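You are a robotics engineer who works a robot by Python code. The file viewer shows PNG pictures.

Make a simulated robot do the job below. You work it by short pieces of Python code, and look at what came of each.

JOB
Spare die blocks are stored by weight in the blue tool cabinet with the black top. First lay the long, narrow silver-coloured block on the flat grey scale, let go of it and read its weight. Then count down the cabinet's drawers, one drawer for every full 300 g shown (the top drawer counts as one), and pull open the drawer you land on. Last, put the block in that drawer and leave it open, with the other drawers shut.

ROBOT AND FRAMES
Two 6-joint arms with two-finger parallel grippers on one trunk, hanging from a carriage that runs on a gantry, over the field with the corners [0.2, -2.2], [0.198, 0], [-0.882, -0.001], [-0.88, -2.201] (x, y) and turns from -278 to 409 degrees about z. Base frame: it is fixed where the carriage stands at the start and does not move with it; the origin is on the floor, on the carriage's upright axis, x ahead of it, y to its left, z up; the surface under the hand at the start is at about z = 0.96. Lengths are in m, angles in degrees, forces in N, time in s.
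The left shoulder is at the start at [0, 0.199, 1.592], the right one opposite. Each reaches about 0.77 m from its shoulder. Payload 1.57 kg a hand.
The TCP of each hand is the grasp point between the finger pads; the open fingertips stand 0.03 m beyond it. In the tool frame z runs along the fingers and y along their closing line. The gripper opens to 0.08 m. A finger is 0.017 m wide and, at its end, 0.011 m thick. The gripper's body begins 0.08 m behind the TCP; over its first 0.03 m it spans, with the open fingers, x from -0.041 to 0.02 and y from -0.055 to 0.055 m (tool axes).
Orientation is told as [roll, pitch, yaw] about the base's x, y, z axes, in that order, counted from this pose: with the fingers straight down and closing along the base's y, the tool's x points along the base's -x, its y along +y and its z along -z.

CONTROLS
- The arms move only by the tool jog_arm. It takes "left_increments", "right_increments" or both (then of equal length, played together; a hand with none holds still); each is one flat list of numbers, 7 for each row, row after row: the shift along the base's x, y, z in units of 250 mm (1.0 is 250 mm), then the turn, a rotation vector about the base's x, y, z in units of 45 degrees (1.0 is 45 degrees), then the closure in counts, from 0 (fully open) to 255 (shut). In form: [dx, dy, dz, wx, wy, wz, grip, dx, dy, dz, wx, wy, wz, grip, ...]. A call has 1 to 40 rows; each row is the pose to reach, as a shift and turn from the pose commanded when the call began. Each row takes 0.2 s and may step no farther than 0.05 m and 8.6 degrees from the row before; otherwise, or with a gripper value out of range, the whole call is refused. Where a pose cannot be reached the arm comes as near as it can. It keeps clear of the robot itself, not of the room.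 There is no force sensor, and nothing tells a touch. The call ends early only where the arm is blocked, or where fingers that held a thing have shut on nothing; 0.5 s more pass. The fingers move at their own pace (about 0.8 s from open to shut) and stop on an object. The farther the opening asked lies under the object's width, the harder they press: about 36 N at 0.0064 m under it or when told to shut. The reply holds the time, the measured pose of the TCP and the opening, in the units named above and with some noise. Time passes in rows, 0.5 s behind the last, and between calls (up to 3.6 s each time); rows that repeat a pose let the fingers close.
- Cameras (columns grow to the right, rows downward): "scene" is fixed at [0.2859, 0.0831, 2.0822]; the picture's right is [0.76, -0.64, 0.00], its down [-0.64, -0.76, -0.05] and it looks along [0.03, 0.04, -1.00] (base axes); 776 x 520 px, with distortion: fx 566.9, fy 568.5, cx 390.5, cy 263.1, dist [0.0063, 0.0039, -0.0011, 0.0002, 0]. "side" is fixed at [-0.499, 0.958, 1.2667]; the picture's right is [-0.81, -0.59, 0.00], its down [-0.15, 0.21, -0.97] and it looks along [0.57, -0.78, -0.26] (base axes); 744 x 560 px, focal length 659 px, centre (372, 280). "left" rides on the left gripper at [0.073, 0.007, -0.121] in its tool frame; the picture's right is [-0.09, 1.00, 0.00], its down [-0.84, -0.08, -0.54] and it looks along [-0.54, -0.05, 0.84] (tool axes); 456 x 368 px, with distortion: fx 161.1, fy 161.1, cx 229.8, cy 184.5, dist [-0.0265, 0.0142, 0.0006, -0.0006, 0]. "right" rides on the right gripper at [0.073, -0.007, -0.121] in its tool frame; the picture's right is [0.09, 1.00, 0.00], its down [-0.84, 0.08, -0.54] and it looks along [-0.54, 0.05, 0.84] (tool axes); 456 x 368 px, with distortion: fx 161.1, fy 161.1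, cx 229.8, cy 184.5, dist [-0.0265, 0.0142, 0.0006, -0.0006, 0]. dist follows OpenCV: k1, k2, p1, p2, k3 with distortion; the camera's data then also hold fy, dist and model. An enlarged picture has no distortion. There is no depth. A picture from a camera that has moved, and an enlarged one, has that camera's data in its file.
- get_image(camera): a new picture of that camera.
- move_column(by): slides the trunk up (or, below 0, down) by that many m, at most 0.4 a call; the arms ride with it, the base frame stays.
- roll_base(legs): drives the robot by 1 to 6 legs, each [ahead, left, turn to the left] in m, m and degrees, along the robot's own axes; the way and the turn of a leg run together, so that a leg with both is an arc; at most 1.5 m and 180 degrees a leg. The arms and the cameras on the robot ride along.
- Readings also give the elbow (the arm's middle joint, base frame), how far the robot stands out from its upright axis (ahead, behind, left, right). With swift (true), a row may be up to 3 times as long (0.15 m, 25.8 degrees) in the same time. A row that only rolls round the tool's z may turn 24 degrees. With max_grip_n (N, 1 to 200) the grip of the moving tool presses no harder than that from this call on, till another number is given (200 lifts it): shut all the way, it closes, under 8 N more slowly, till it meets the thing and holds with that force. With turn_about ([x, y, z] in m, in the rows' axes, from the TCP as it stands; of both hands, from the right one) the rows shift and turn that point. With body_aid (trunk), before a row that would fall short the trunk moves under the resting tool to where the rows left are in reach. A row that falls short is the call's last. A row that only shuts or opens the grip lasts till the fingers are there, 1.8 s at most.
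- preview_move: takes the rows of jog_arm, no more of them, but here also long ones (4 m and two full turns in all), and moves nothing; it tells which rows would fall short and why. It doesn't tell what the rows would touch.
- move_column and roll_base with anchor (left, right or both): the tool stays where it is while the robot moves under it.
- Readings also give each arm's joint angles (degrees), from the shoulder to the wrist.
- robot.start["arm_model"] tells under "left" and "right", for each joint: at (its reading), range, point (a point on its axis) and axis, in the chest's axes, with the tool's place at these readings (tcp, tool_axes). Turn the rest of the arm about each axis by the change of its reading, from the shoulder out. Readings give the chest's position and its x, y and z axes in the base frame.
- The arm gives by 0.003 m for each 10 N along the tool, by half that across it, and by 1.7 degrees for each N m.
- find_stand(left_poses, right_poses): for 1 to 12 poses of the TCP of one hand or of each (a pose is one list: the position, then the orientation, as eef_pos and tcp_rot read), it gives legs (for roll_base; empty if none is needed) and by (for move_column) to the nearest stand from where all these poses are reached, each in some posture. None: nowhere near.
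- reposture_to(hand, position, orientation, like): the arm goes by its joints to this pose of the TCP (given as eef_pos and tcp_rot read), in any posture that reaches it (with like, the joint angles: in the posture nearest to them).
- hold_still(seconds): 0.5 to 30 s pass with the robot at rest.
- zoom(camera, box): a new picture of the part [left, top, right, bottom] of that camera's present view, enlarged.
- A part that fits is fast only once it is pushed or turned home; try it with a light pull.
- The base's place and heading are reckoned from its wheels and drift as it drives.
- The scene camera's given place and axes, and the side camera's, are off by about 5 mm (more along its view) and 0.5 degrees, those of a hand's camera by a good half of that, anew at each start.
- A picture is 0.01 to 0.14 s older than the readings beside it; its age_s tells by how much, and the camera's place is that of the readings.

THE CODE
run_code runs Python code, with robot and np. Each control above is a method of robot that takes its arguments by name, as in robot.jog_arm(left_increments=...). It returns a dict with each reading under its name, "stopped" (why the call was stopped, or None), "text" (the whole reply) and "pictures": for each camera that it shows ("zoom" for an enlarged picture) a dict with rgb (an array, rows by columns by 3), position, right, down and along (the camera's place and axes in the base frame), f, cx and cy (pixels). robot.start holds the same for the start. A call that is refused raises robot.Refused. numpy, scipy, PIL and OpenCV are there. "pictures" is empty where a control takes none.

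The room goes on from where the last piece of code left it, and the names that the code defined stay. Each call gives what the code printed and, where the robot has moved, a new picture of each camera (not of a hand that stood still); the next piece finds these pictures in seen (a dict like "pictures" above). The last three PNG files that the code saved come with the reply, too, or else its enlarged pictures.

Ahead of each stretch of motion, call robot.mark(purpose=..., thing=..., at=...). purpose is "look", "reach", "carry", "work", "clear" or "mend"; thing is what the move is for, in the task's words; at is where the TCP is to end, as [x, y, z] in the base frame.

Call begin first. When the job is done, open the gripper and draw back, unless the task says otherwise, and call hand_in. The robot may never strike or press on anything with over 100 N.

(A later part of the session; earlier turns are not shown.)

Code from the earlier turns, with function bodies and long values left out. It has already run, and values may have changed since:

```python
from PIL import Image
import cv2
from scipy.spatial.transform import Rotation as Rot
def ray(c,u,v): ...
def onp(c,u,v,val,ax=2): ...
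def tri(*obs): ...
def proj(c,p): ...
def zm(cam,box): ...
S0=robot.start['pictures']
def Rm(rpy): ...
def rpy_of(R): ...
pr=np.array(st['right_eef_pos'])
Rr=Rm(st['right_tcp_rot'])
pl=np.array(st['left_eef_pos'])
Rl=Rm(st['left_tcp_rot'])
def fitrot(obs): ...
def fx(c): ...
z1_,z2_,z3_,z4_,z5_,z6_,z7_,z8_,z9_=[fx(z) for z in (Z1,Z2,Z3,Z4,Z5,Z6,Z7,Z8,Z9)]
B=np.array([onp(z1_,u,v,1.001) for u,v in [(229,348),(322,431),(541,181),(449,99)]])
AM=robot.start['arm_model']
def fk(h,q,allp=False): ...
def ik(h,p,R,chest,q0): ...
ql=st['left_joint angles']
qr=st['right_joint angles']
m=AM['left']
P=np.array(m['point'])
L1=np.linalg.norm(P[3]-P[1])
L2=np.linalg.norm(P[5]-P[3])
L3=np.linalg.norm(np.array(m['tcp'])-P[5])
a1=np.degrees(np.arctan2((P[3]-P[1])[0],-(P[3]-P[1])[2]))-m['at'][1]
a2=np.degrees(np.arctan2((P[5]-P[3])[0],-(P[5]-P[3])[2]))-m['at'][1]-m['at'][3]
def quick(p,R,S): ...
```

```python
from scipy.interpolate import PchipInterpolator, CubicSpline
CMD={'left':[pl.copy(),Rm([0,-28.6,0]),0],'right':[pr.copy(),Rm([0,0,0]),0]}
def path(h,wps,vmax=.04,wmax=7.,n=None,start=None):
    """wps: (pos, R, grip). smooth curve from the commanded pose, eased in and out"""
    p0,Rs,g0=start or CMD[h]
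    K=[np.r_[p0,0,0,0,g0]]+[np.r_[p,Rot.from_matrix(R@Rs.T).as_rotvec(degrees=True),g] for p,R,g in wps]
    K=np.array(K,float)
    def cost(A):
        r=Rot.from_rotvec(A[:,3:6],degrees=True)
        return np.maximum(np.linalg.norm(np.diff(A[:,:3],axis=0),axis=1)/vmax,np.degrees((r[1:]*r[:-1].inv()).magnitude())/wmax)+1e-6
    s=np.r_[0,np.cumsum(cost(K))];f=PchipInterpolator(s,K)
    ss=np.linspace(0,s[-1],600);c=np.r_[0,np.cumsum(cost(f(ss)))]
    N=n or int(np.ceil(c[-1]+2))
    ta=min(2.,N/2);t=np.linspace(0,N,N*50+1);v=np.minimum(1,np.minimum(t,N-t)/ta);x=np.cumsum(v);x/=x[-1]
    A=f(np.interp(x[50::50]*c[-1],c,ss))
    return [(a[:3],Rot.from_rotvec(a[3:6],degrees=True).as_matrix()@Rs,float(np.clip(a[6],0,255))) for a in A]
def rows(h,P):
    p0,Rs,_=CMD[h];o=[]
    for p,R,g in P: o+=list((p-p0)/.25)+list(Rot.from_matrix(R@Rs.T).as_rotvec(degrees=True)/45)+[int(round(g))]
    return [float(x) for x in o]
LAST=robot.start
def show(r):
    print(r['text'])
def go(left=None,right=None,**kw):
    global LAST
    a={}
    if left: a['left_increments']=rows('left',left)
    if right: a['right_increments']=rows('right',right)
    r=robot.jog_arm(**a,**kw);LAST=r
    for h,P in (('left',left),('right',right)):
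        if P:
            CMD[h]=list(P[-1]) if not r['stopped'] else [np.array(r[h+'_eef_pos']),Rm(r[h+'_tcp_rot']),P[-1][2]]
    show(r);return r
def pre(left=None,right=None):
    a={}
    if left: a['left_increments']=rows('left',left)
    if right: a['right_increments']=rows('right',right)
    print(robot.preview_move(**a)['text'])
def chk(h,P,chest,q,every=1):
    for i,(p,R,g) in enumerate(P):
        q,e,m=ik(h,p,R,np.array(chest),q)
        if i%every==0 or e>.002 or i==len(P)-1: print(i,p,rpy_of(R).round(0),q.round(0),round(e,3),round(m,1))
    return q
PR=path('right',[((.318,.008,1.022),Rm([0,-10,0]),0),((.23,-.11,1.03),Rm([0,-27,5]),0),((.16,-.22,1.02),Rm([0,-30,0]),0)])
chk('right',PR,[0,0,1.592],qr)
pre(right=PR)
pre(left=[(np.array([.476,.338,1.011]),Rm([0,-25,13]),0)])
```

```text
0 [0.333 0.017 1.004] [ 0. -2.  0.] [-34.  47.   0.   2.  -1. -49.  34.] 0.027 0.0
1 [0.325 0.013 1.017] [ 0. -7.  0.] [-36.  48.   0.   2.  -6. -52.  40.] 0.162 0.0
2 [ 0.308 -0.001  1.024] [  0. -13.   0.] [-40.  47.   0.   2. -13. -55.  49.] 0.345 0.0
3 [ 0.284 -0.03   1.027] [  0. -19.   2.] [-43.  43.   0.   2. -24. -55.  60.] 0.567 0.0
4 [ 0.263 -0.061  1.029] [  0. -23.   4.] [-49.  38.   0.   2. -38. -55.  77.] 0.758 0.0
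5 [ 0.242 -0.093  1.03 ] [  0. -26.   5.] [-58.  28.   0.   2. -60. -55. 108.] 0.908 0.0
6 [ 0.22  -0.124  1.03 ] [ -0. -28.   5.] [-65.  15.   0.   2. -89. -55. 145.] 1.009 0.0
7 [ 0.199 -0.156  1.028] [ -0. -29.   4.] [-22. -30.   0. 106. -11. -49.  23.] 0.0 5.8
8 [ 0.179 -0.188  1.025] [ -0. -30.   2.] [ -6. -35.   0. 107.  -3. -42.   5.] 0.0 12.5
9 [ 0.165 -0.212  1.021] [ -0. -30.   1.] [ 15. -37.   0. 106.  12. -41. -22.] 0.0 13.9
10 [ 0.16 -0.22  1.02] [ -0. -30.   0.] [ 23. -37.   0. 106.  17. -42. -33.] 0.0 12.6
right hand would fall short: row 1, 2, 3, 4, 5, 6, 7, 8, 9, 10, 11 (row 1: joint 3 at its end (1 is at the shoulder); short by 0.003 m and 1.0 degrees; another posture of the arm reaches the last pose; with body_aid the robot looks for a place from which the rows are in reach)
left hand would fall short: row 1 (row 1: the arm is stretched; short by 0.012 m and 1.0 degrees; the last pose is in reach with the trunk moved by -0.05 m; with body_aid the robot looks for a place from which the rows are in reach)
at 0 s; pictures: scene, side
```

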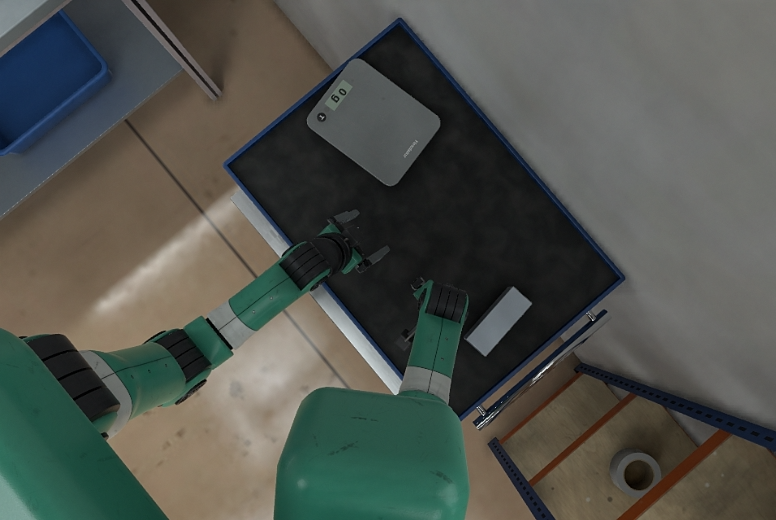

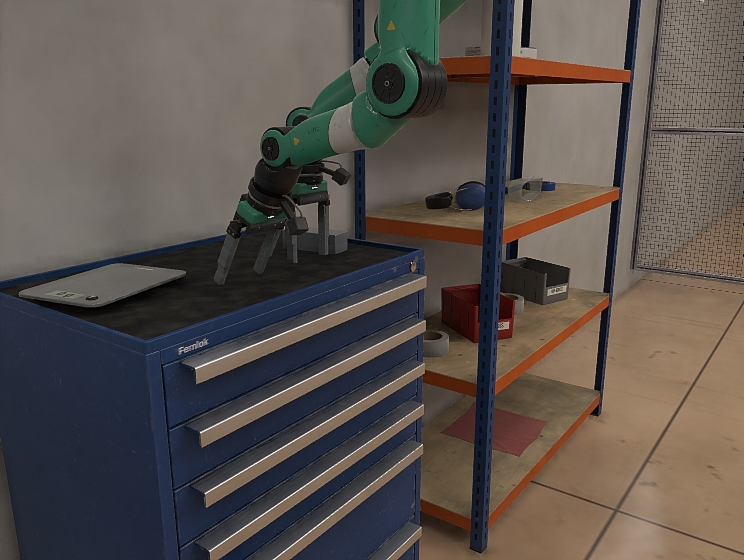

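```python
def jwps(h,qs,chest,g,k=4):
    qs=np.array(qs,float);f=PchipInterpolator(np.arange(len(qs)),qs) if len(qs)>2 else (lambda t:qs[0]+(qs[1]-qs[0])*t)
    o=[]
    for t in np.linspace(0,len(qs)-1,k*(len(qs)-1)+1)[1:]:
        p,R=fk(h,f(t));u,_,vt=np.linalg.svd(R);o.append((p+np.array(chest),u@vt,g))
    return o
C0=np.array([-.0004,-.0002,1.592])
PR=path('right',jwps('right',[qr,[-32,18,0,50,0,-50,30],[-20,-12,0,88,0,-47,18],[8,-33,0,106,0,-45,0]],C0,0))
chk('right',PR,C0,[-33,30,0,35,0,-50,33])
pre(right=PR)
```

```text
0 [0.339 0.02  0.998] [ 1. -1.  0.] [-33.  41.   0.  14.   0. -53.  33.] 0.001 1.7
1 [0.346 0.023 0.99 ] [ 4. -6.  0.] [-33.  34.   0.  26.   0. -53.  32.] 0.0 1.8
2 [0.346 0.02  0.983] [  7. -12.   0.] [-32.  25.   0.  40.  -0. -51.  31.] 0.0 3.9
3 [0.332 0.001 0.982] [ 10. -18.   1.] [-31.  13.   0.  57.   0. -49.  29.] 0.0 5.6
4 [ 0.316 -0.034  0.989] [ 11. -23.   0.] [-28.   2.   0.  71.  -0. -48.  25.] 0.0 6.7
5 [ 0.298 -0.069  0.997] [ 11. -26.  -0.] [-24.  -6.   0.  81.   0. -48.  21.] 0.0 7.5
6 [ 0.278 -0.102  1.003] [ 10. -28.  -0.] [-19. -13.   0.  89.   0. -47.  17.] 0.0 8.1
7 [ 0.256 -0.135  1.009] [  8. -29.  -1.] [-14. -19.   0.  95.   0. -46.  14.] 0.0 8.7
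8 [ 0.235 -0.168  1.015] [  5. -29.  -3.] [ -8. -24.   0. 100.   0. -46.   9.] 0.0 9.1
9 [ 0.211 -0.199  1.019] [  3. -29.  -5.] [ -0. -29.   0. 103.  -0. -45.   5.] 0.0 9.7
10 [ 0.189 -0.219  1.02 ] [  1. -28.  -7.] [  6. -32.   0. 105.  -0. -45.   1.] 0.0 10.0
11 [ 0.182 -0.225  1.02 ] [ -0. -28.  -8.] [  8. -33.   0. 106.   0. -45.  -0.] 0.0 10.0
every row is in reach
at 0 s; pictures: scene, side
```

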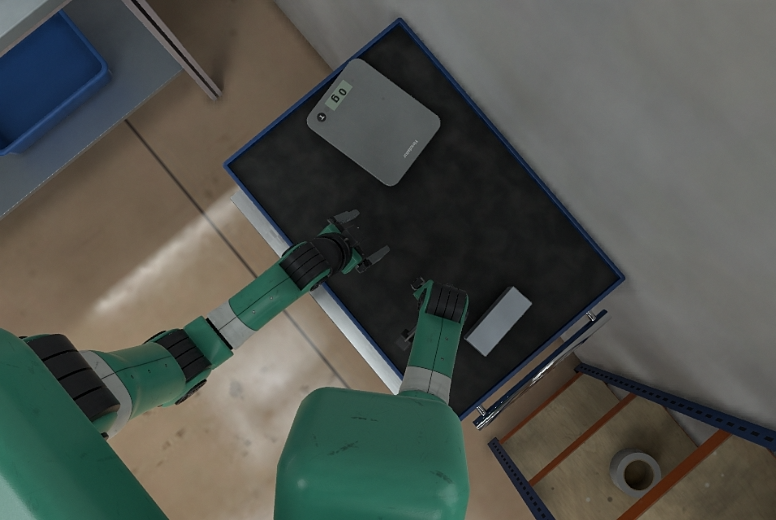

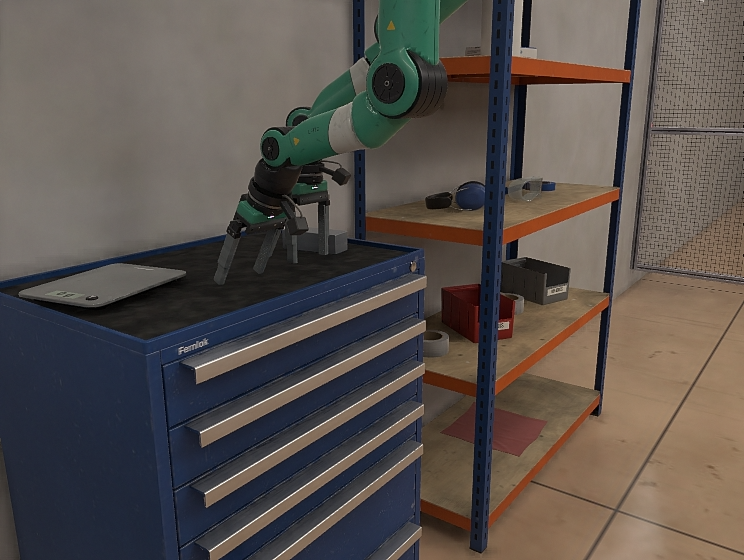

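```python
import itertools
def grid(x,y,z,n=(3,3,5)):
    return np.array(list(itertools.product(np.linspace(*x,n[0]),np.linspace(*y,n[1]),np.linspace(*z,n[2]))))
def handpts(gap):
    g=gap/2;o=[]
    for s in(1,-1):
        o+=[grid((-.0085,.0085),(s*g,s*(g+.011)),(0,.03)),grid((-.0085,.0085),(s*g,s*(g+.016)),(-.08,0),(3,3,9))]
    o+=[grid((-.041,.02),(-.06,.06),(-.11,-.072),(5,9,3)),grid((-.04,.04),(-.04,.04),(-.25,-.11),(3,3,8)),grid((.058,.1),(-.022,.022),(-.155,-.108),(4,3,4))]
    return np.vstack(o)
OB={'cab':((.428,.148,.48),(.232,.343,.48),0),'rimF':((.2,.148,.96),(.005,.343,.011),0),'rimR':((.428,-.191,.96),(.232,.005,.011),0),'rimL':((.428,.486,.96),(.232,.005,.011),0),
    'block':((.4119,-.0924,.98),(.067,.025,.02),8),'scale':((.48,.361,.968),(.086,.109,.009),13),'bar':((.43,-.235,.88),(.185,.03,.03),0),'shelf':((.43,-1.05,1),(.22,.5,1),0),'wall':((.8,0,1),(.12,2,1),0)}
for i,zt in enumerate([.9277,.8344,.7411,.6475,.555,.3485]): OB['rail%d'%(i+1)]=((.1785,.152,zt-.012),(.0168,.29,.012),0)
def dist(pts,ob):
    c,hs,yaw=ob;q=np.abs((pts-c)@Rot.from_euler('z',yaw,degrees=True).as_matrix())-hs
    return (np.linalg.norm(np.maximum(q,0),axis=1)+np.minimum(q.max(1),0)).min()
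def clear(P,skip=(),extra=None,gap=None,lim=.04):
    for i,(p,R,g) in enumerate(P):
        pts=handpts(gap or .08*(1-g/255))
        if extra is not None: pts=np.vstack([pts,extra])
        pts=pts@R.T+p
        print(i,{k:round(float(d),3) for k in OB if k not in skip and (d:=dist(pts,OB[k]))<lim},end='; ')
    print()
PR=path('right',jwps('right',[qr,[-30,33,0,38,0,-53,30],[-22,4,0,83,0,-52,22],[4,-36,0,106,0,-47,0]],C0,0))
chk('right',PR,C0,[-33,30,0,35,0,-50,33]);clear(PR)
pre(right=PR)
```

```text
0 [0.343 0.022 1.004] [ 1. -1. -0.] [-33.  42.   0.  14.   0. -54.  33.] 0.001 0.5
1 [0.367 0.032 1.014] [ 4. -6. -0.] [-32.  40.   0.  21.  -0. -54.  32.] 0.0 0.9
2 [0.395 0.037 1.025] [  7. -12.  -1.] [-31.  36.   0.  31.   0. -53.  31.] 0.0 1.6
3 [0.417 0.036 1.039] [ 10. -18.  -2.] [-29.  31.   0.  42.   0. -53.  29.] 0.0 2.2
4 [0.425 0.024 1.054] [ 13. -24.  -3.] [-28.  24.   0.  56.  -0. -53.  28.] 0.0 2.2
5 [ 0.415 -0.006  1.065] [ 15. -30.  -4.] [-25.  14.   0.  72.  -0. -52.  25.] 0.0 2.6
6 [ 0.392 -0.037  1.063] [ 15. -32.  -4.] [-23.   6.   0.  81.  -0. -52.  23.] 0.0 3.1
7 [ 0.367 -0.066  1.056] [ 13. -32.  -4.] [-20.  -1.   0.  87.   0. -52.  20.] 0.0 3.0
8 [ 0.341 -0.095  1.047] [ 12. -32.  -4.] [-17.  -6.   0.  91.  -0. -51.  18.] 0.0 3.9
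9 [ 0.314 -0.122  1.039] [  9. -32.  -4.] [-14. -12.   0.  95.   0. -51.  15.] 0.0 4.4
10 [ 0.285 -0.147  1.032] [  7. -31.  -4.] [-10. -17.   0.  98.  -0. -50.  12.] 0.0 5.2
11 [ 0.254 -0.17   1.025] [  5. -29.  -3.] [ -7. -22.   0. 101.   0. -49.   9.] 0.0 5.8
12 [ 0.219 -0.187  1.019] [  3. -28.  -4.] [ -3. -27.   0. 103.  -0. -48.   6.] 0.0 6.6
13 [ 0.183 -0.201  1.013] [  1. -26.  -4.] [  0. -31.   0. 105.  -0. -48.   3.] 0.0 7.3
14 [ 0.155 -0.208  1.009] [  0. -24.  -4.] [  3. -35.   0. 106.  -0. -47.   1.] 0.0 7.8
15 [ 0.146 -0.21   1.008] [ -0. -23.  -4.] [  4. -36.   0. 106.  -0. -47.   0.] 0.0 8.0
0 {'cab': 0.013}; 1 {'cab': 0.02}; 2 {'cab': 0.028}; 3 {'cab': 0.04}; 4 {}; 5 {'block': 0.03}; 6 {'block': 0.023}; 7 {'block': 0.017}; 8 {'block': 0.011}; 9 {'rimR': 0.036, 'block': 0.024}; 10 {'cab': 0.037, 'rimR': 0.026, 'block': 0.04}; 11 {'cab': 0.034, 'rimR': 0.024}; 12 {'cab': 0.03, 'rimF': 0.029, 'rimR': 0.034}; 13 {'cab': 0.024, 'rimF': 0.013, 'rimR': 0.029}; 14 {'cab': 0.031, 'rimF': 0.022, 'rimR': 0.029}; 15 {'cab': 0.036, 'rimF': 0.029, 'rimR': 0.034}; 
every row is in reach
at 0 s; pictures: scene, side
```

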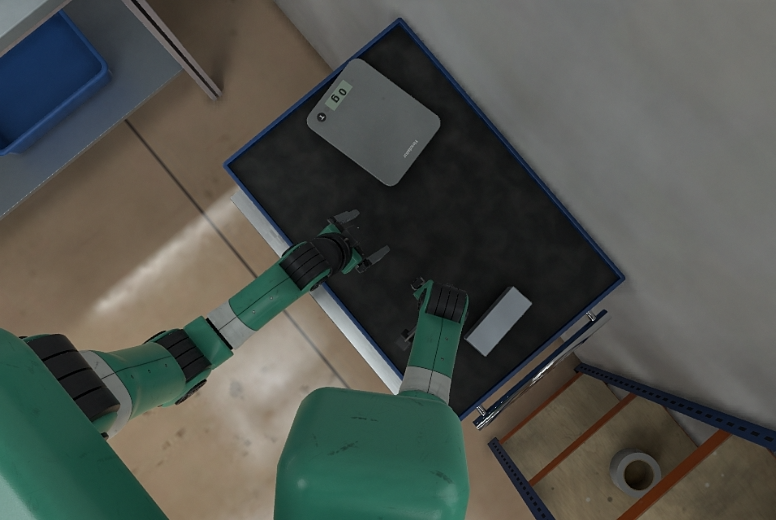

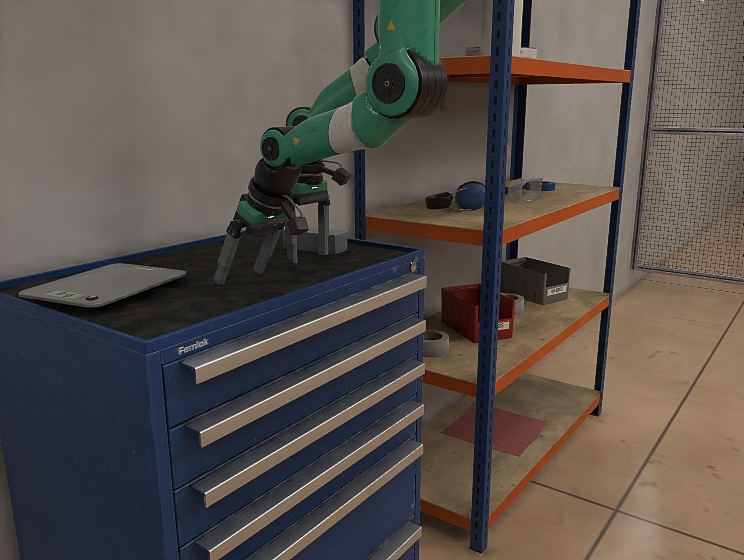

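```python
from scipy.spatial import cKDTree
PR=path('right',jwps('right',[qr,[-29,31,0,42,0,-53,29],[-19,1,0,89,0,-52,19],[-3,-27,0,108,0,-49,5],[12,-40,0,108,0,-46,0]],C0,0),vmax=.044)
PL=path('left',[((.35,.175,1.05),Rm([0,-38,-3]),0),((.375,.07,1.08),Rm([0,-48,-3]),0),((.38,-.017,1.085),Rm([0,-53,2]),0)],n=len(PR))
chk('right',PR,C0,[-33,30,0,35,0,-50,33],2);clear(PR)
chk('left',PL,C0,ql,2);clear(PL)
H=handpts(.08)
print([round(cKDTree(H@a[1].T+a[0]).query(H@b[1].T+b[0])[0].min(),3) for a,b in zip(PL,PR)])
pre(left=PL,right=PR)
```

```text
0 [0.344 0.022 1.004] [ 1. -1. -0.] [-33.  42.   0.  14.   0. -54.  33.] 0.001 0.7
2 [0.397 0.035 1.025] [  7. -12.  -1.] [-31.  35.   0.  32.   0. -54.  31.] 0.0 1.5
4 [0.428 0.015 1.055] [ 13. -25.  -3.] [-27.  23.   0.  58.  -0. -53.  27.] 0.0 2.1
6 [ 0.4   -0.053  1.079] [ 15. -35.  -5.] [-20.   4.   0.  86.   0. -52.  20.] 0.0 3.1
8 [ 0.341 -0.116  1.07 ] [ 10. -36.  -3.] [-14. -10.   0.  99.   0. -51.  14.] 0.0 3.8
10 [ 0.272 -0.169  1.058] [  5. -34.  -2.] [ -7. -22.   0. 107.   0. -50.   7.] 0.0 5.3
12 [ 0.197 -0.204  1.031] [  2. -28.  -5.] [  1. -32.   0. 108.  -0. -48.   3.] 0.0 6.8
14 [ 0.126 -0.223  1.012] [  0. -23. -10.] [ 10. -39.   0. 108.  -0. -46.   0.] 0.0 8.6
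15 [ 0.118 -0.225  1.011] [ -0. -22. -12.] [ 12. -40.   0. 108.   0. -46.   0.] 0.0 9.0
0 {'cab': 0.013}; 1 {'cab': 0.021}; 2 {'cab': 0.028}; 3 {'cab': 0.04}; 4 {'block': 0.038}; 5 {'block': 0.033}; 6 {'block': 0.039}; 7 {'block': 0.039}; 8 {}; 9 {}; 10 {}; 11 {}; 12 {'rimF': 0.03, 'rimR': 0.038}; 13 {'cab': 0.038, 'rimF': 0.027, 'rimR': 0.03}; 14 {}; 15 {}; 
0 [0.323 0.198 1.005] [ -0. -29.  -0.] [ -0.  -8.   0.  85.   0. -47.  -0.] 0.0 7.6
2 [0.339 0.188 1.032] [ -0. -34.  -2.] [ -2.  -9.   0.  90.   0. -47.  -1.] 0.0 8.1
4 [0.355 0.165 1.056] [ -0. -40.  -3.] [ -7.  -9.   0.  93.  -4. -44.   6.] 0.0 10.8
6 [0.365 0.131 1.069] [ -0. -43.  -3.] [-16.  -8.   0.  93. -13. -43.  19.] 0.0 12.3
8 [0.372 0.095 1.077] [ -0. -46.  -3.] [-25.  -6.   0.  91. -23. -43.  32.] 0.0 12.1
10 [0.376 0.058 1.081] [  0. -49.  -3.] [-33.  -3.   0.  87. -33. -44.  46.] 0.0 11.0
12 [0.379 0.02  1.084] [  0. -51.  -1.] [-41.   1.   0.  81. -43. -47.  60.] 0.0 7.6
14 [ 0.38  -0.012  1.085] [  0. -53.   2.] [-47.   7.   0.  73. -50. -51.  71.] 0.0 3.6
15 [ 0.38  -0.017  1.085] [  0. -53.   2.] [-48.   8.   0.  71. -51. -52.  73.] 0.0 3.0
0 {'cab': 0.015}; 1 {'cab': 0.027}; 2 {}; 3 {}; 4 {}; 5 {}; 6 {}; 7 {}; 8 {}; 9 {}; 10 {}; 11 {}; 12 {}; 13 {}; 14 {}; 15 {}; 
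[np.float64(0.058), np.float64(0.051), np.float64(0.053), np.float64(0.058), np.float64(0.06), np.float64(0.068), np.float64(0.076), np.float64(0.088), np.float64(0.101), np.float64(0.113), np.float64(0.118), np.float64(0.123), np.float64(0.132), np.float64(0.129), np.float64(0.129), np.float64(0.128)]
every row is in reach
at 0 s; pictures: scene, side
```

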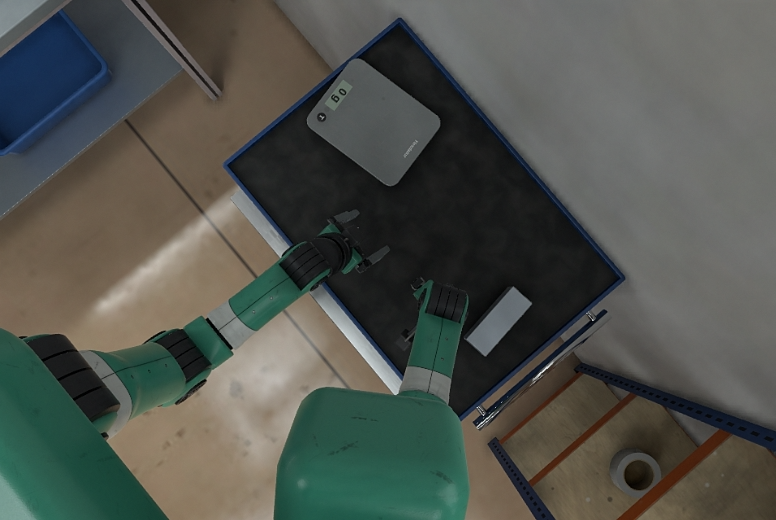

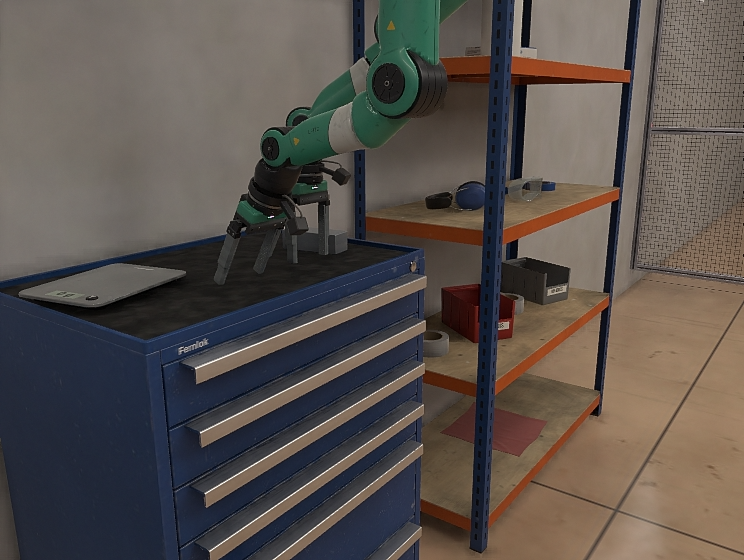

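```python
robot.mark(purpose='reach',thing='long, narrow silver-coloured block',at=[.403,-.094,.994])
r=go(left=PL,right=PR)
```

```text
time: 4.0
left_eef_pos: [0.3802, -0.0179, 1.0834]
left_tcp_rot: [-0.1, -53.1, 2.2]
left_finger_gap: 0.0801
left_joint angles: [-48.0, 7.9, 0.0, 71.2, -51.3, -51.9, 73.3]
left_elbow: [0.0494, 0.1437, 1.2968]
right_eef_pos: [0.1169, -0.2244, 1.0105]
right_tcp_rot: [0.1, -22.0, -12.2]
right_finger_gap: 0.0798
right_joint angles: [11.9, -40.0, 0.0, 108.1, 0.0, -46.2, 0.1]
right_elbow: [-0.1657, -0.1676, 1.3387]
left joints allow a turn about the tool's z of: [240.0, -100.0]
right joints allow a turn about the tool's z of: [170.0, -170.0]
trunk travel left (down, up): [-0.591, 0.045]
robot x, y, heading: [-0.0029, 0.0006, 0.2]
stands out: [0.411, 0.231, 0.289, 0.279]
chest position: [-0.0004, -0.0002, 1.592]
chest axes: [[1.0, 0.0, 0.0], [0.0, 1.0, 0.0], [0.0, 0.0, 1.0]]
at 4 s; pictures: scene, right, left, side
```

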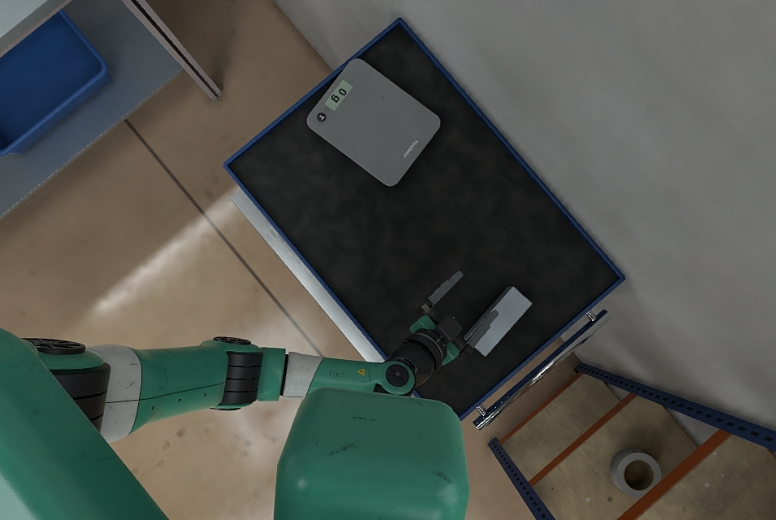

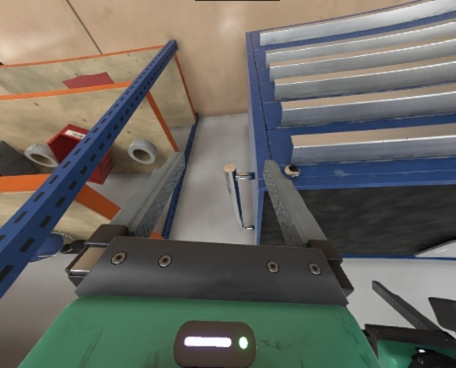

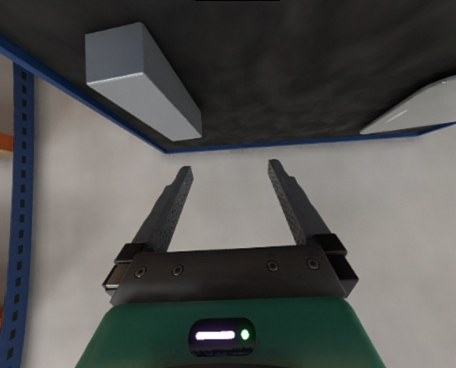

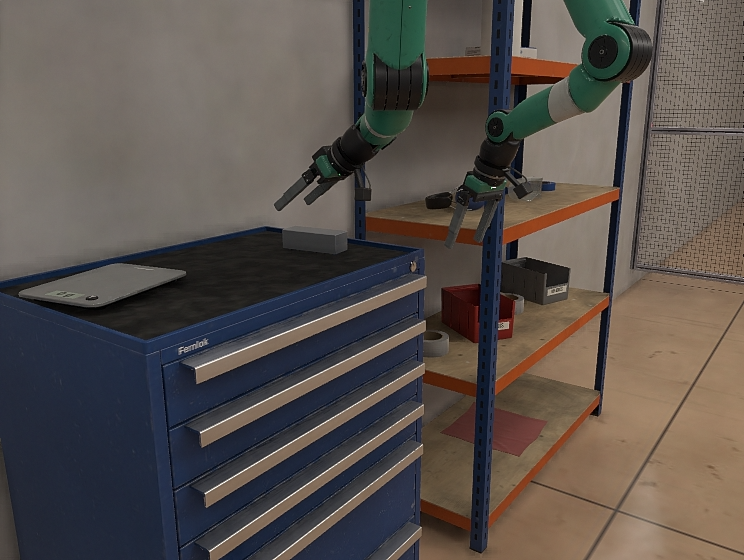

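```python
def body(r):
    global LAST
    c0=np.array(LAST['chest position']);A0=np.array(LAST['chest axes']).T
    c1=np.array(r['chest position']);A1=np.array(r['chest axes']).T
    D=Rot.from_matrix(A1@A0.T).as_matrix()
    for h in CMD: CMD[h]=[c1+D@(CMD[h][0]-c0),D@CMD[h][1],CMD[h][2]]
    LAST=r;show(r);print(CMD['left'][0],rpy_of(CMD['left'][1]))
robot.mark(purpose='reach',thing='long, narrow silver-coloured block',at=[.403,-.094,.994])
body(robot.roll_base(legs=[[0.003,-0.08,0]]))
body(robot.move_column(by=-0.04))
```

```text
time: 5.3
left_eef_pos: [0.382, -0.0969, 1.0841]
left_tcp_rot: [-0.1, -53.1, 2.2]
left_finger_gap: 0.0801
left_joint angles: [-48.1, 7.9, 0.0, 71.3, -51.2, -52.0, 73.2]
left_elbow: [0.0532, 0.0646, 1.2965]
right_eef_pos: [0.122, -0.3057, 1.0098]
right_tcp_rot: [0.1, -21.9, -12.2]
right_finger_gap: 0.0798
right_joint angles: [12.1, -39.9, 0.0, 108.1, 0.1, -46.3, 0.0]
right_elbow: [-0.1627, -0.2466, 1.338]
trunk travel left (down, up): [-0.591, 0.045]
robot x, y, heading: [-0.0013, -0.0785, -0.2]
stands out: [0.411, 0.231, 0.289, 0.279]
chest position: [0.0028, -0.0795, 1.5919]
chest axes: [[1.0, 0.0, 0.0], [0.0, 1.0, 0.0001], [0.0, -0.0001, 1.0]]
[ 0.383 -0.096  1.085] [  0.01  -53.      1.992]
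time: 6.5
left_eef_pos: [0.3824, -0.0963, 1.0433]
left_tcp_rot: [-0.1, -53.1, 2.2]
left_finger_gap: 0.0801
left_joint angles: [-48.1, 7.9, 0.0, 71.4, -51.2, -52.1, 73.2]
left_elbow: [0.054, 0.0623, 1.2573]
right_eef_pos: [0.121, -0.3059, 0.971]
right_tcp_rot: [0.1, -21.9, -12.2]
right_finger_gap: 0.0798
right_joint angles: [12.2, -40.0, 0.0, 108.2, 0.2, -46.3, -0.2]
right_elbow: [-0.1634, -0.2442, 1.2995]
trunk travel left (down, up): [-0.551, 0.085]
robot x, y, heading: [-0.0013, -0.0789, -0.2]
stands out: [0.41, 0.231, 0.289, 0.28]
chest position: [0.0032, -0.0804, 1.5516]
chest axes: [[1.0, 0.0, 0.0], [0.0, 1.0, 0.0], [0.0, 0.0, 1.0]]
[ 0.384 -0.097  1.045] [ -0. -53.   2.]
at 6 s; pictures: scene, right, left, side
```

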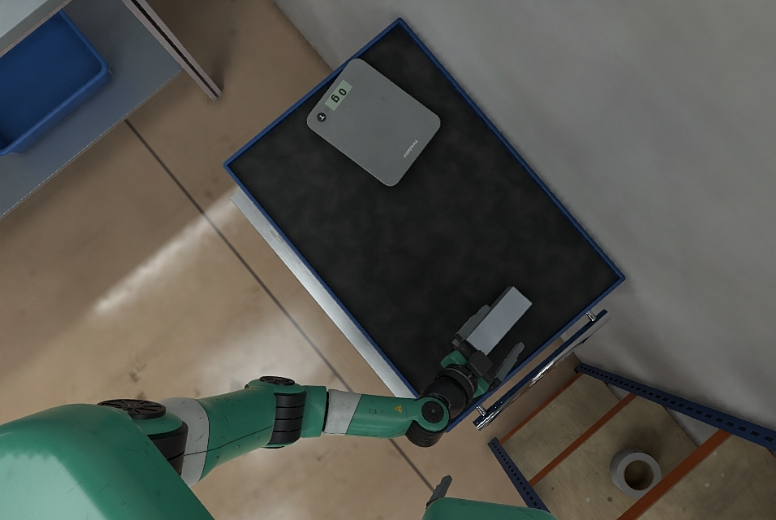

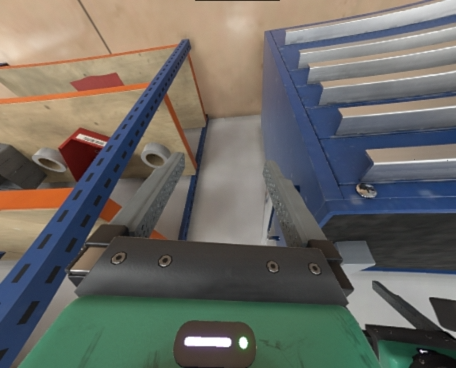

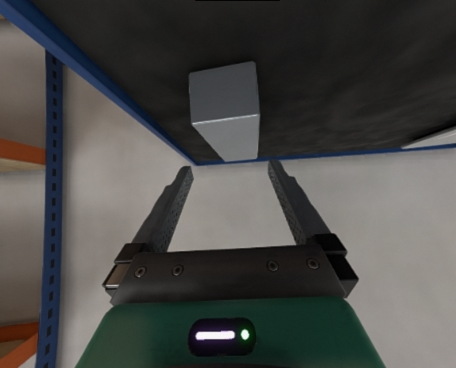

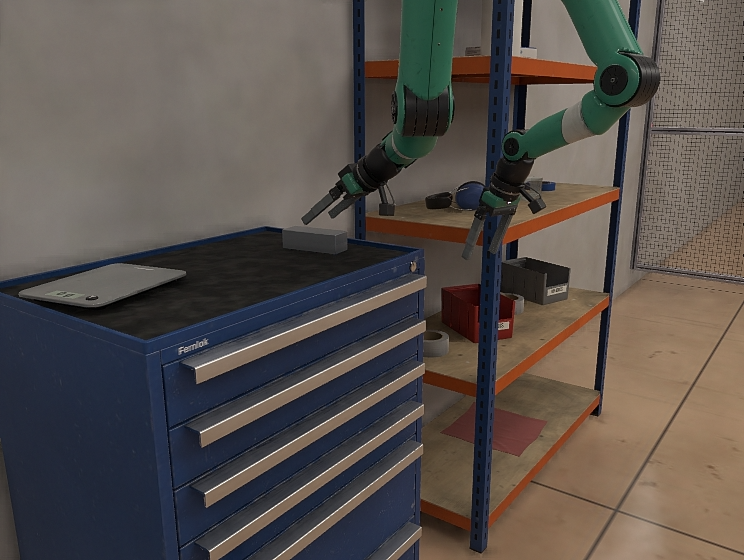

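```python
def pose(h='left'): return np.array(LAST[h+'_eef_pos']),Rm(LAST[h+'_tcp_rot'])
def over(c,pts,name,col=(255,0,0)):
    im=np.ascontiguousarray(c['rgb']).copy()
    for p in pts:
        u,v=proj(c,p);cv2.circle(im,(int(round(u)),int(round(v))),2,col,-1)
    Image.fromarray(im).save(name)
def tips(h='left'):
    p,R=pose(h);g=LAST[h+'_finger_gap']/2
    return [p+R@(a,b,.03) for a in(-.0085,.0085) for b in(-g,g)]
over(fx(zm('scene',[430,275,560,385])),tips()+list(B),'a.png')
over(zm('left',[140,40,330,195]),tips()+list(B)+list(B-[0,0,.04]),'b.png')
over(fx(zm('side',[270,170,394,263])),tips()+list(B),'c.png')
G1=np.array([.403,-.0937,.994])
PG=path('left',[((.396,-.0947,1.02),Rm([0,-46,6.5]),0),(G1,Rm([0,-40,8]),0)],vmax=.018,wmax=4)
CH=np.array(LAST['chest position'])
chk('left',PG,CH,LAST['left_joint angles']);clear(PG);pre(left=PG)
```

```text
0 [ 0.385 -0.097  1.043] [ -0. -52.   3.] [-48.   9.   0.  71. -50. -52.  73.] 0.0 2.7
1 [ 0.389 -0.096  1.035] [ -0. -50.   4.] [-47.  11.   0.  67. -48. -53.  73.] 0.0 2.0
2 [ 0.395 -0.095  1.024] [ -0. -47.   6.] [-45.  14.   0.  63. -46. -53.  73.] 0.0 2.1
3 [ 0.399 -0.094  1.01 ] [  0. -43.   7.] [-44.  17.   0.  57. -43. -52.  72.] 0.0 3.3
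4 [ 0.402 -0.094  0.998] [  0. -41.   8.] [-43.  20.   0.  51. -41. -50.  72.] 0.0 5.0
5 [ 0.403 -0.094  0.994] [  0. -40.   8.] [-42.  21.   0.  49. -41. -49.  72.] 0.0 5.8
0 {'block': 0.021}; 1 {'block': 0.016}; 2 {'cab': 0.037, 'block': 0.014}; 3 {'cab': 0.022, 'block': 0.015}; 4 {'cab': 0.01, 'block': 0.015}; 5 {'cab': 0.006, 'rimR': 0.04, 'block': 0.015}; 
every row is in reach
at 6 s; pictures: scene, side, a.png, b.png, c.png
```

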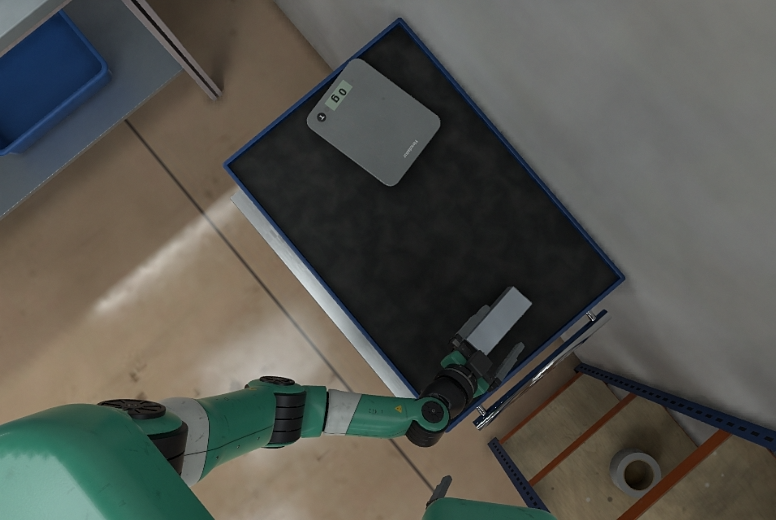

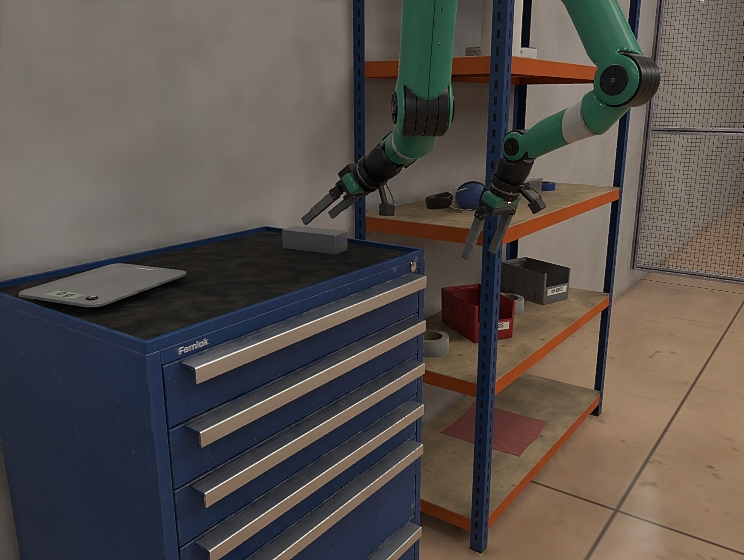

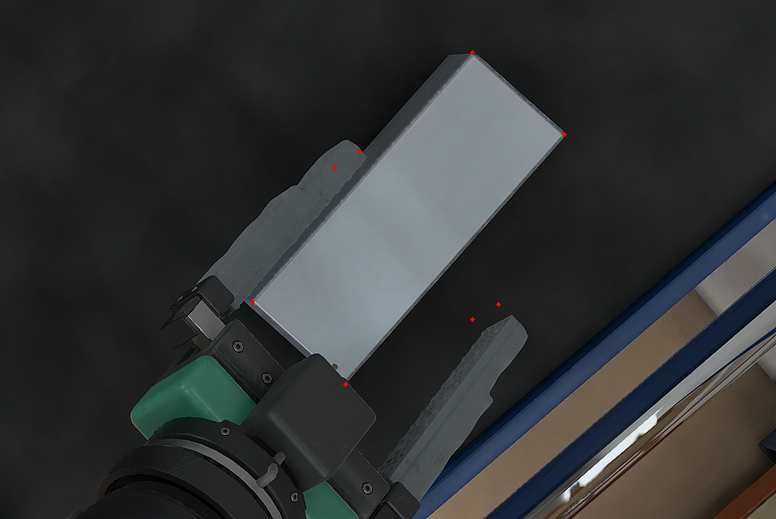

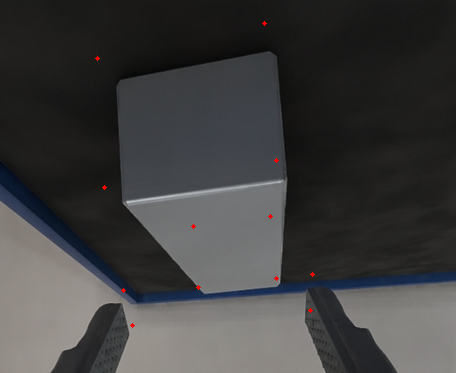

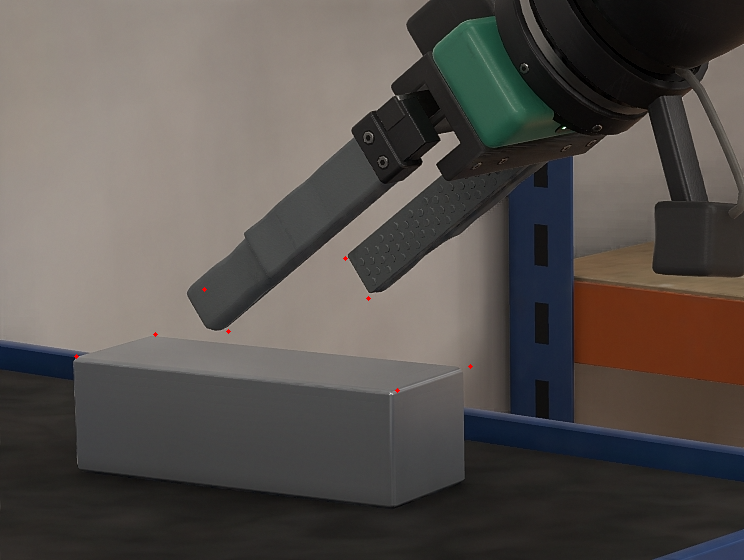

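```python
G1=np.array([.404,-.0893,.995])
PG=path('left',[((.396,-.0912,1.02),Rm([0,-46,6.5]),0),(G1,Rm([0,-40,8]),0)],vmax=.018,wmax=4)
PG+=[(G1,Rm([0,-40,8]),255)]
robot.mark(purpose='reach',thing='long, narrow silver-coloured block',at=list(G1))
r=go(left=PG)
_=zm('side',[270,190,394,283])
```

```text
time: 9.2
left_eef_pos: [0.4028, -0.0889, 0.9949]
left_tcp_rot: [-0.1, -40.0, 8.4]
left_finger_gap: 0.0499
left_joint angles: [-41.6, 19.8, 0.0, 50.5, -40.2, -49.5, 71.1]
left_elbow: [0.1042, 0.0325, 1.279]
right_eef_pos: [0.1212, -0.3058, 0.9708]
right_tcp_rot: [0.1, -21.9, -12.2]
right_finger_gap: 0.0798
right_joint angles: [12.1, -39.9, 0.0, 108.1, 0.1, -46.3, 0.0]
right_elbow: [-0.1634, -0.2442, 1.2995]
left joints allow a turn about the tool's z of: [240.0, -100.0]
trunk travel left (down, up): [-0.551, 0.085]
robot x, y, heading: [-0.0013, -0.0789, -0.2]
stands out: [0.43, 0.23, 0.289, 0.28]
chest position: [0.0032, -0.0804, 1.5516]
chest axes: [[1.0, 0.0, 0.0], [0.0, 1.0, 0.0], [0.0, 0.0, 1.0]]
at 9 s; pictures: scene, left, side, 036_zoom.png
```

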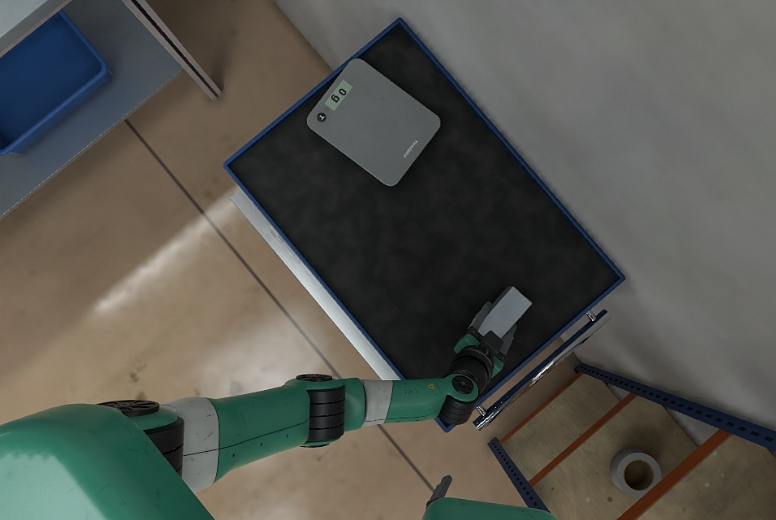

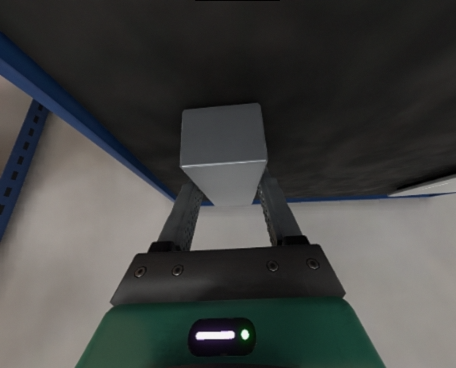

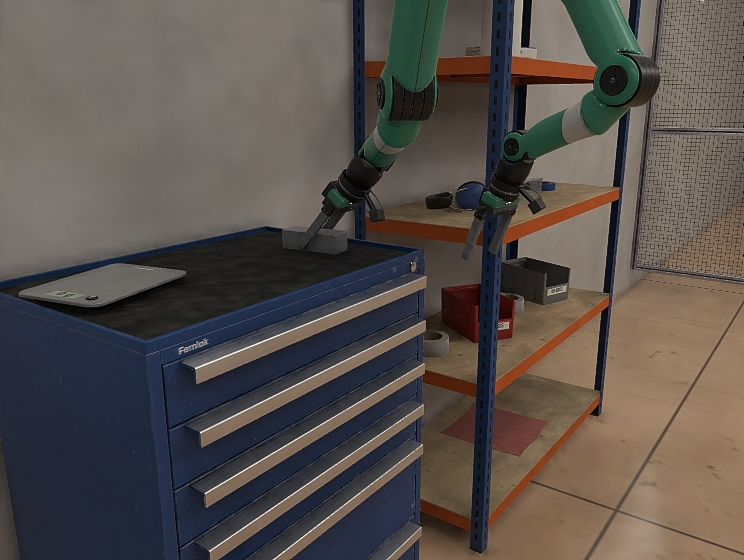

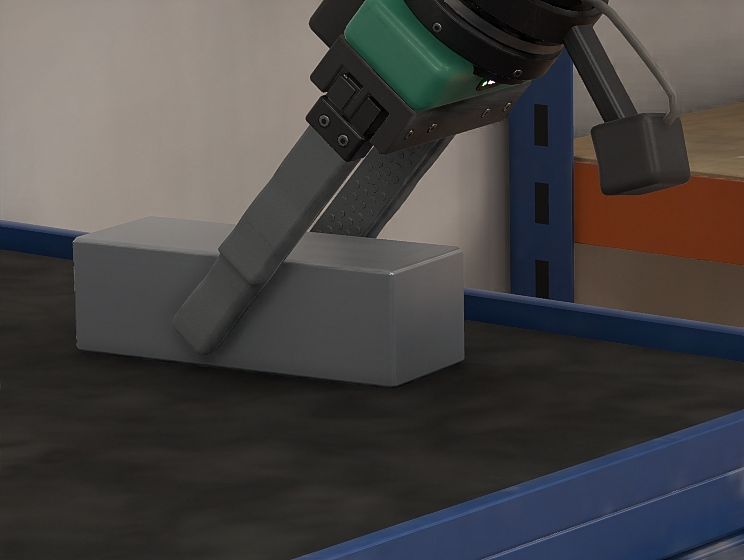

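```python
Rg=Rm([0,-40,8])
BL=(grid((-.067,.067),(-.025,.025),(-.02,.02),(9,3,3))@Rot.from_euler('z',8,degrees=True).as_matrix().T+[.4119,-.088,.98]-G1)@Rg
S1=np.array([.474,.346,1.0125])
PC=path('left',[((.404,-.078,1.025),Rm([0,-44,6]),255),((.42,.03,1.058),Rm([0,-45,6]),255),((.45,.2,1.065),Rm([0,-44,10]),255),((.471,.325,1.048),Rm([0,-42,13]),255),((.474,.345,1.027),Rm([0,-40,13]),255)],vmax=.036)
PC=PC[:-1]+[(S1+[0,0,dz],Rm([0,-40,13]),255) for dz in (.011,.005,.0015,0)]
chk('left',PC,CH,LAST['left_joint angles']);clear(PC,skip=('block',),extra=BL,gap=.05);pre(left=PC)
```

```text
0 [ 0.404 -0.087  1.003] [ -0. -41.   7.] [-42.  18.   0.  55. -40. -51.  69.] 0.0 4.3
1 [ 0.404 -0.076  1.027] [ -0. -44.   6.] [-41.  13.   0.  67. -39. -53.  63.] 0.0 1.7
2 [ 0.407 -0.047  1.043] [ -0. -45.   6.] [-36.   8.   0.  77. -36. -55.  56.] 0.0 0.4
3 [ 0.413 -0.014  1.052] [ -0. -45.   6.] [-31.   5.   0.  83. -32. -54.  48.] 0.0 1.1
4 [0.418 0.019 1.057] [ -0. -45.   6.] [-24.   3.   0.  87. -27. -52.  40.] 0.0 2.8
5 [0.424 0.053 1.06 ] [  0. -45.   6.] [-18.   1.   0.  89. -22. -50.  32.] 0.0 4.7
6 [0.43  0.086 1.062] [ -0. -45.   7.] [-11.   1.   0.  90. -16. -49.  24.] 0.0 6.0
7 [0.436 0.12  1.063] [ -0. -45.   8.] [ -4.   1.   0.  90. -11. -48.  16.] 0.0 6.7
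8 [0.442 0.154 1.064] [ -0. -44.   9.] [  2.   3.   0.  89.  -6. -48.   9.] 0.0 7.1
9 [0.448 0.187 1.065] [ -0. -44.  10.] [  8.   5.   0.  87.  -1. -48.   2.] 0.0 7.2
10 [0.454 0.221 1.065] [  0. -44.  11.] [ 14.   7.   0.  84.   3. -48.  -4.] 0.0 7.5
11 [0.459 0.255 1.062] [ -0. -43.  12.] [ 19.  10.   0.  79.   7. -47. -10.] 0.0 8.2
12 [0.465 0.288 1.057] [ -0. -43.  12.] [ 24.  14.   0.  73.  11. -45. -16.] 0.0 9.7
13 [0.47  0.321 1.049] [ -0. -42.  13.] [ 28.  19.   0.  64.  14. -43. -22.] 0.0 12.0
14 [0.473 0.34  1.034] [  0. -41.  13.] [ 30.  24.   0.  53.  17. -39. -27.] 0.0 16.0
15 [0.474 0.346 1.023] [  0. -40.  13.] [ 30.  27.   0.  46.  19. -36. -30.] 0.0 19.4
16 [0.474 0.346 1.017] [  0. -40.  13.] [ 30.  28.   0.  42.  21. -33. -31.] 0.0 21.7
17 [0.474 0.346 1.014] [  0. -40.  13.] [ 30.  29.   0.  40.  21. -32. -32.] 0.0 23.1
18 [0.474 0.346 1.012] [  0. -40.  13.] [ 30.  29.   0.  39.  22. -31. -33.] 0.0 23.8
0 {'cab': 0.007}; 1 {'cab': 0.027}; 2 {}; 3 {}; 4 {}; 5 {}; 6 {}; 7 {}; 8 {}; 9 {}; 10 {}; 11 {}; 12 {}; 13 {'scale': 0.035}; 14 {'cab': 0.038, 'scale': 0.021}; 15 {'cab': 0.028, 'scale': 0.011}; 16 {'cab': 0.022, 'scale': 0.005}; 17 {'cab': 0.019, 'scale': 0.002}; 18 {'cab': 0.017, 'scale': 0.0}; 
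every row is in reach
at 9 s; pictures: scene, side
```

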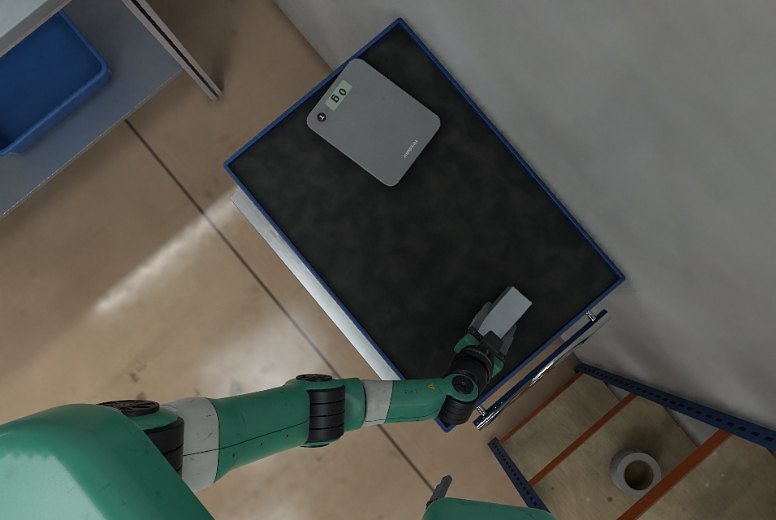

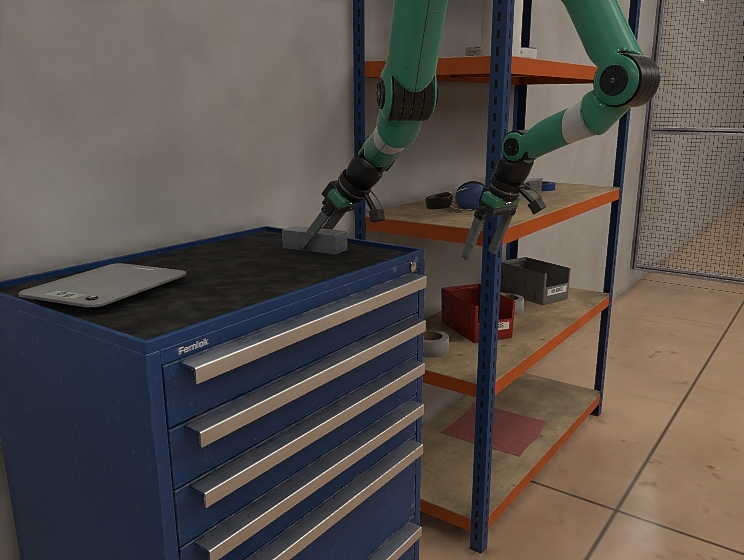

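```python
PC=path('left',[((.404,-.078,1.021),Rm([0,-44,6]),255),((.42,.03,1.052),Rm([0,-46,6]),255),((.45,.2,1.063),Rm([0,-44,10]),255),((.471,.325,1.048),Rm([0,-42,13]),255),((.474,.345,1.027),Rm([0,-40,13]),255)],vmax=.036)
PC=PC[:-1]+[(S1+[0,0,dz],Rm([0,-40,13]),255) for dz in (.011,.005,.0015,0)]
robot.mark(purpose='carry',thing='silver-coloured block onto the flat grey scale',at=list(S1))
r=go(left=PC)
_=zm('side',[10,210,200,330]);_=zm('scene',[290,45,450,195])
```

```text
time: 13.4
left_eef_pos: [0.473, 0.3463, 1.013]
left_tcp_rot: [0.0, -40.2, 13.4]
left_finger_gap: 0.0499
left_joint angles: [30.5, 29.0, 0.0, 39.5, 21.5, -31.4, -31.9]
left_elbow: [0.1531, 0.2087, 1.3062]
right_eef_pos: [0.1208, -0.3063, 0.9708]
right_tcp_rot: [0.1, -21.9, -12.2]
right_finger_gap: 0.0798
right_joint angles: [12.1, -39.9, 0.0, 108.1, 0.1, -46.3, 0.0]
right_elbow: [-0.1634, -0.2442, 1.2995]
left joints allow a turn about the tool's z of: [140.0, -200.0]
trunk travel left (down, up): [-0.551, 0.085]
robot x, y, heading: [-0.0013, -0.0789, -0.2]
stands out: [0.503, 0.231, 0.468, 0.28]
chest position: [0.003, -0.0806, 1.5516]
chest axes: [[1.0, 0.0, -0.0003], [0.0, 1.0, -0.0003], [0.0003, 0.0003, 1.0]]
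at 13 s; pictures: scene, left, side, 041_zoom.png, 042_zoom.png
```

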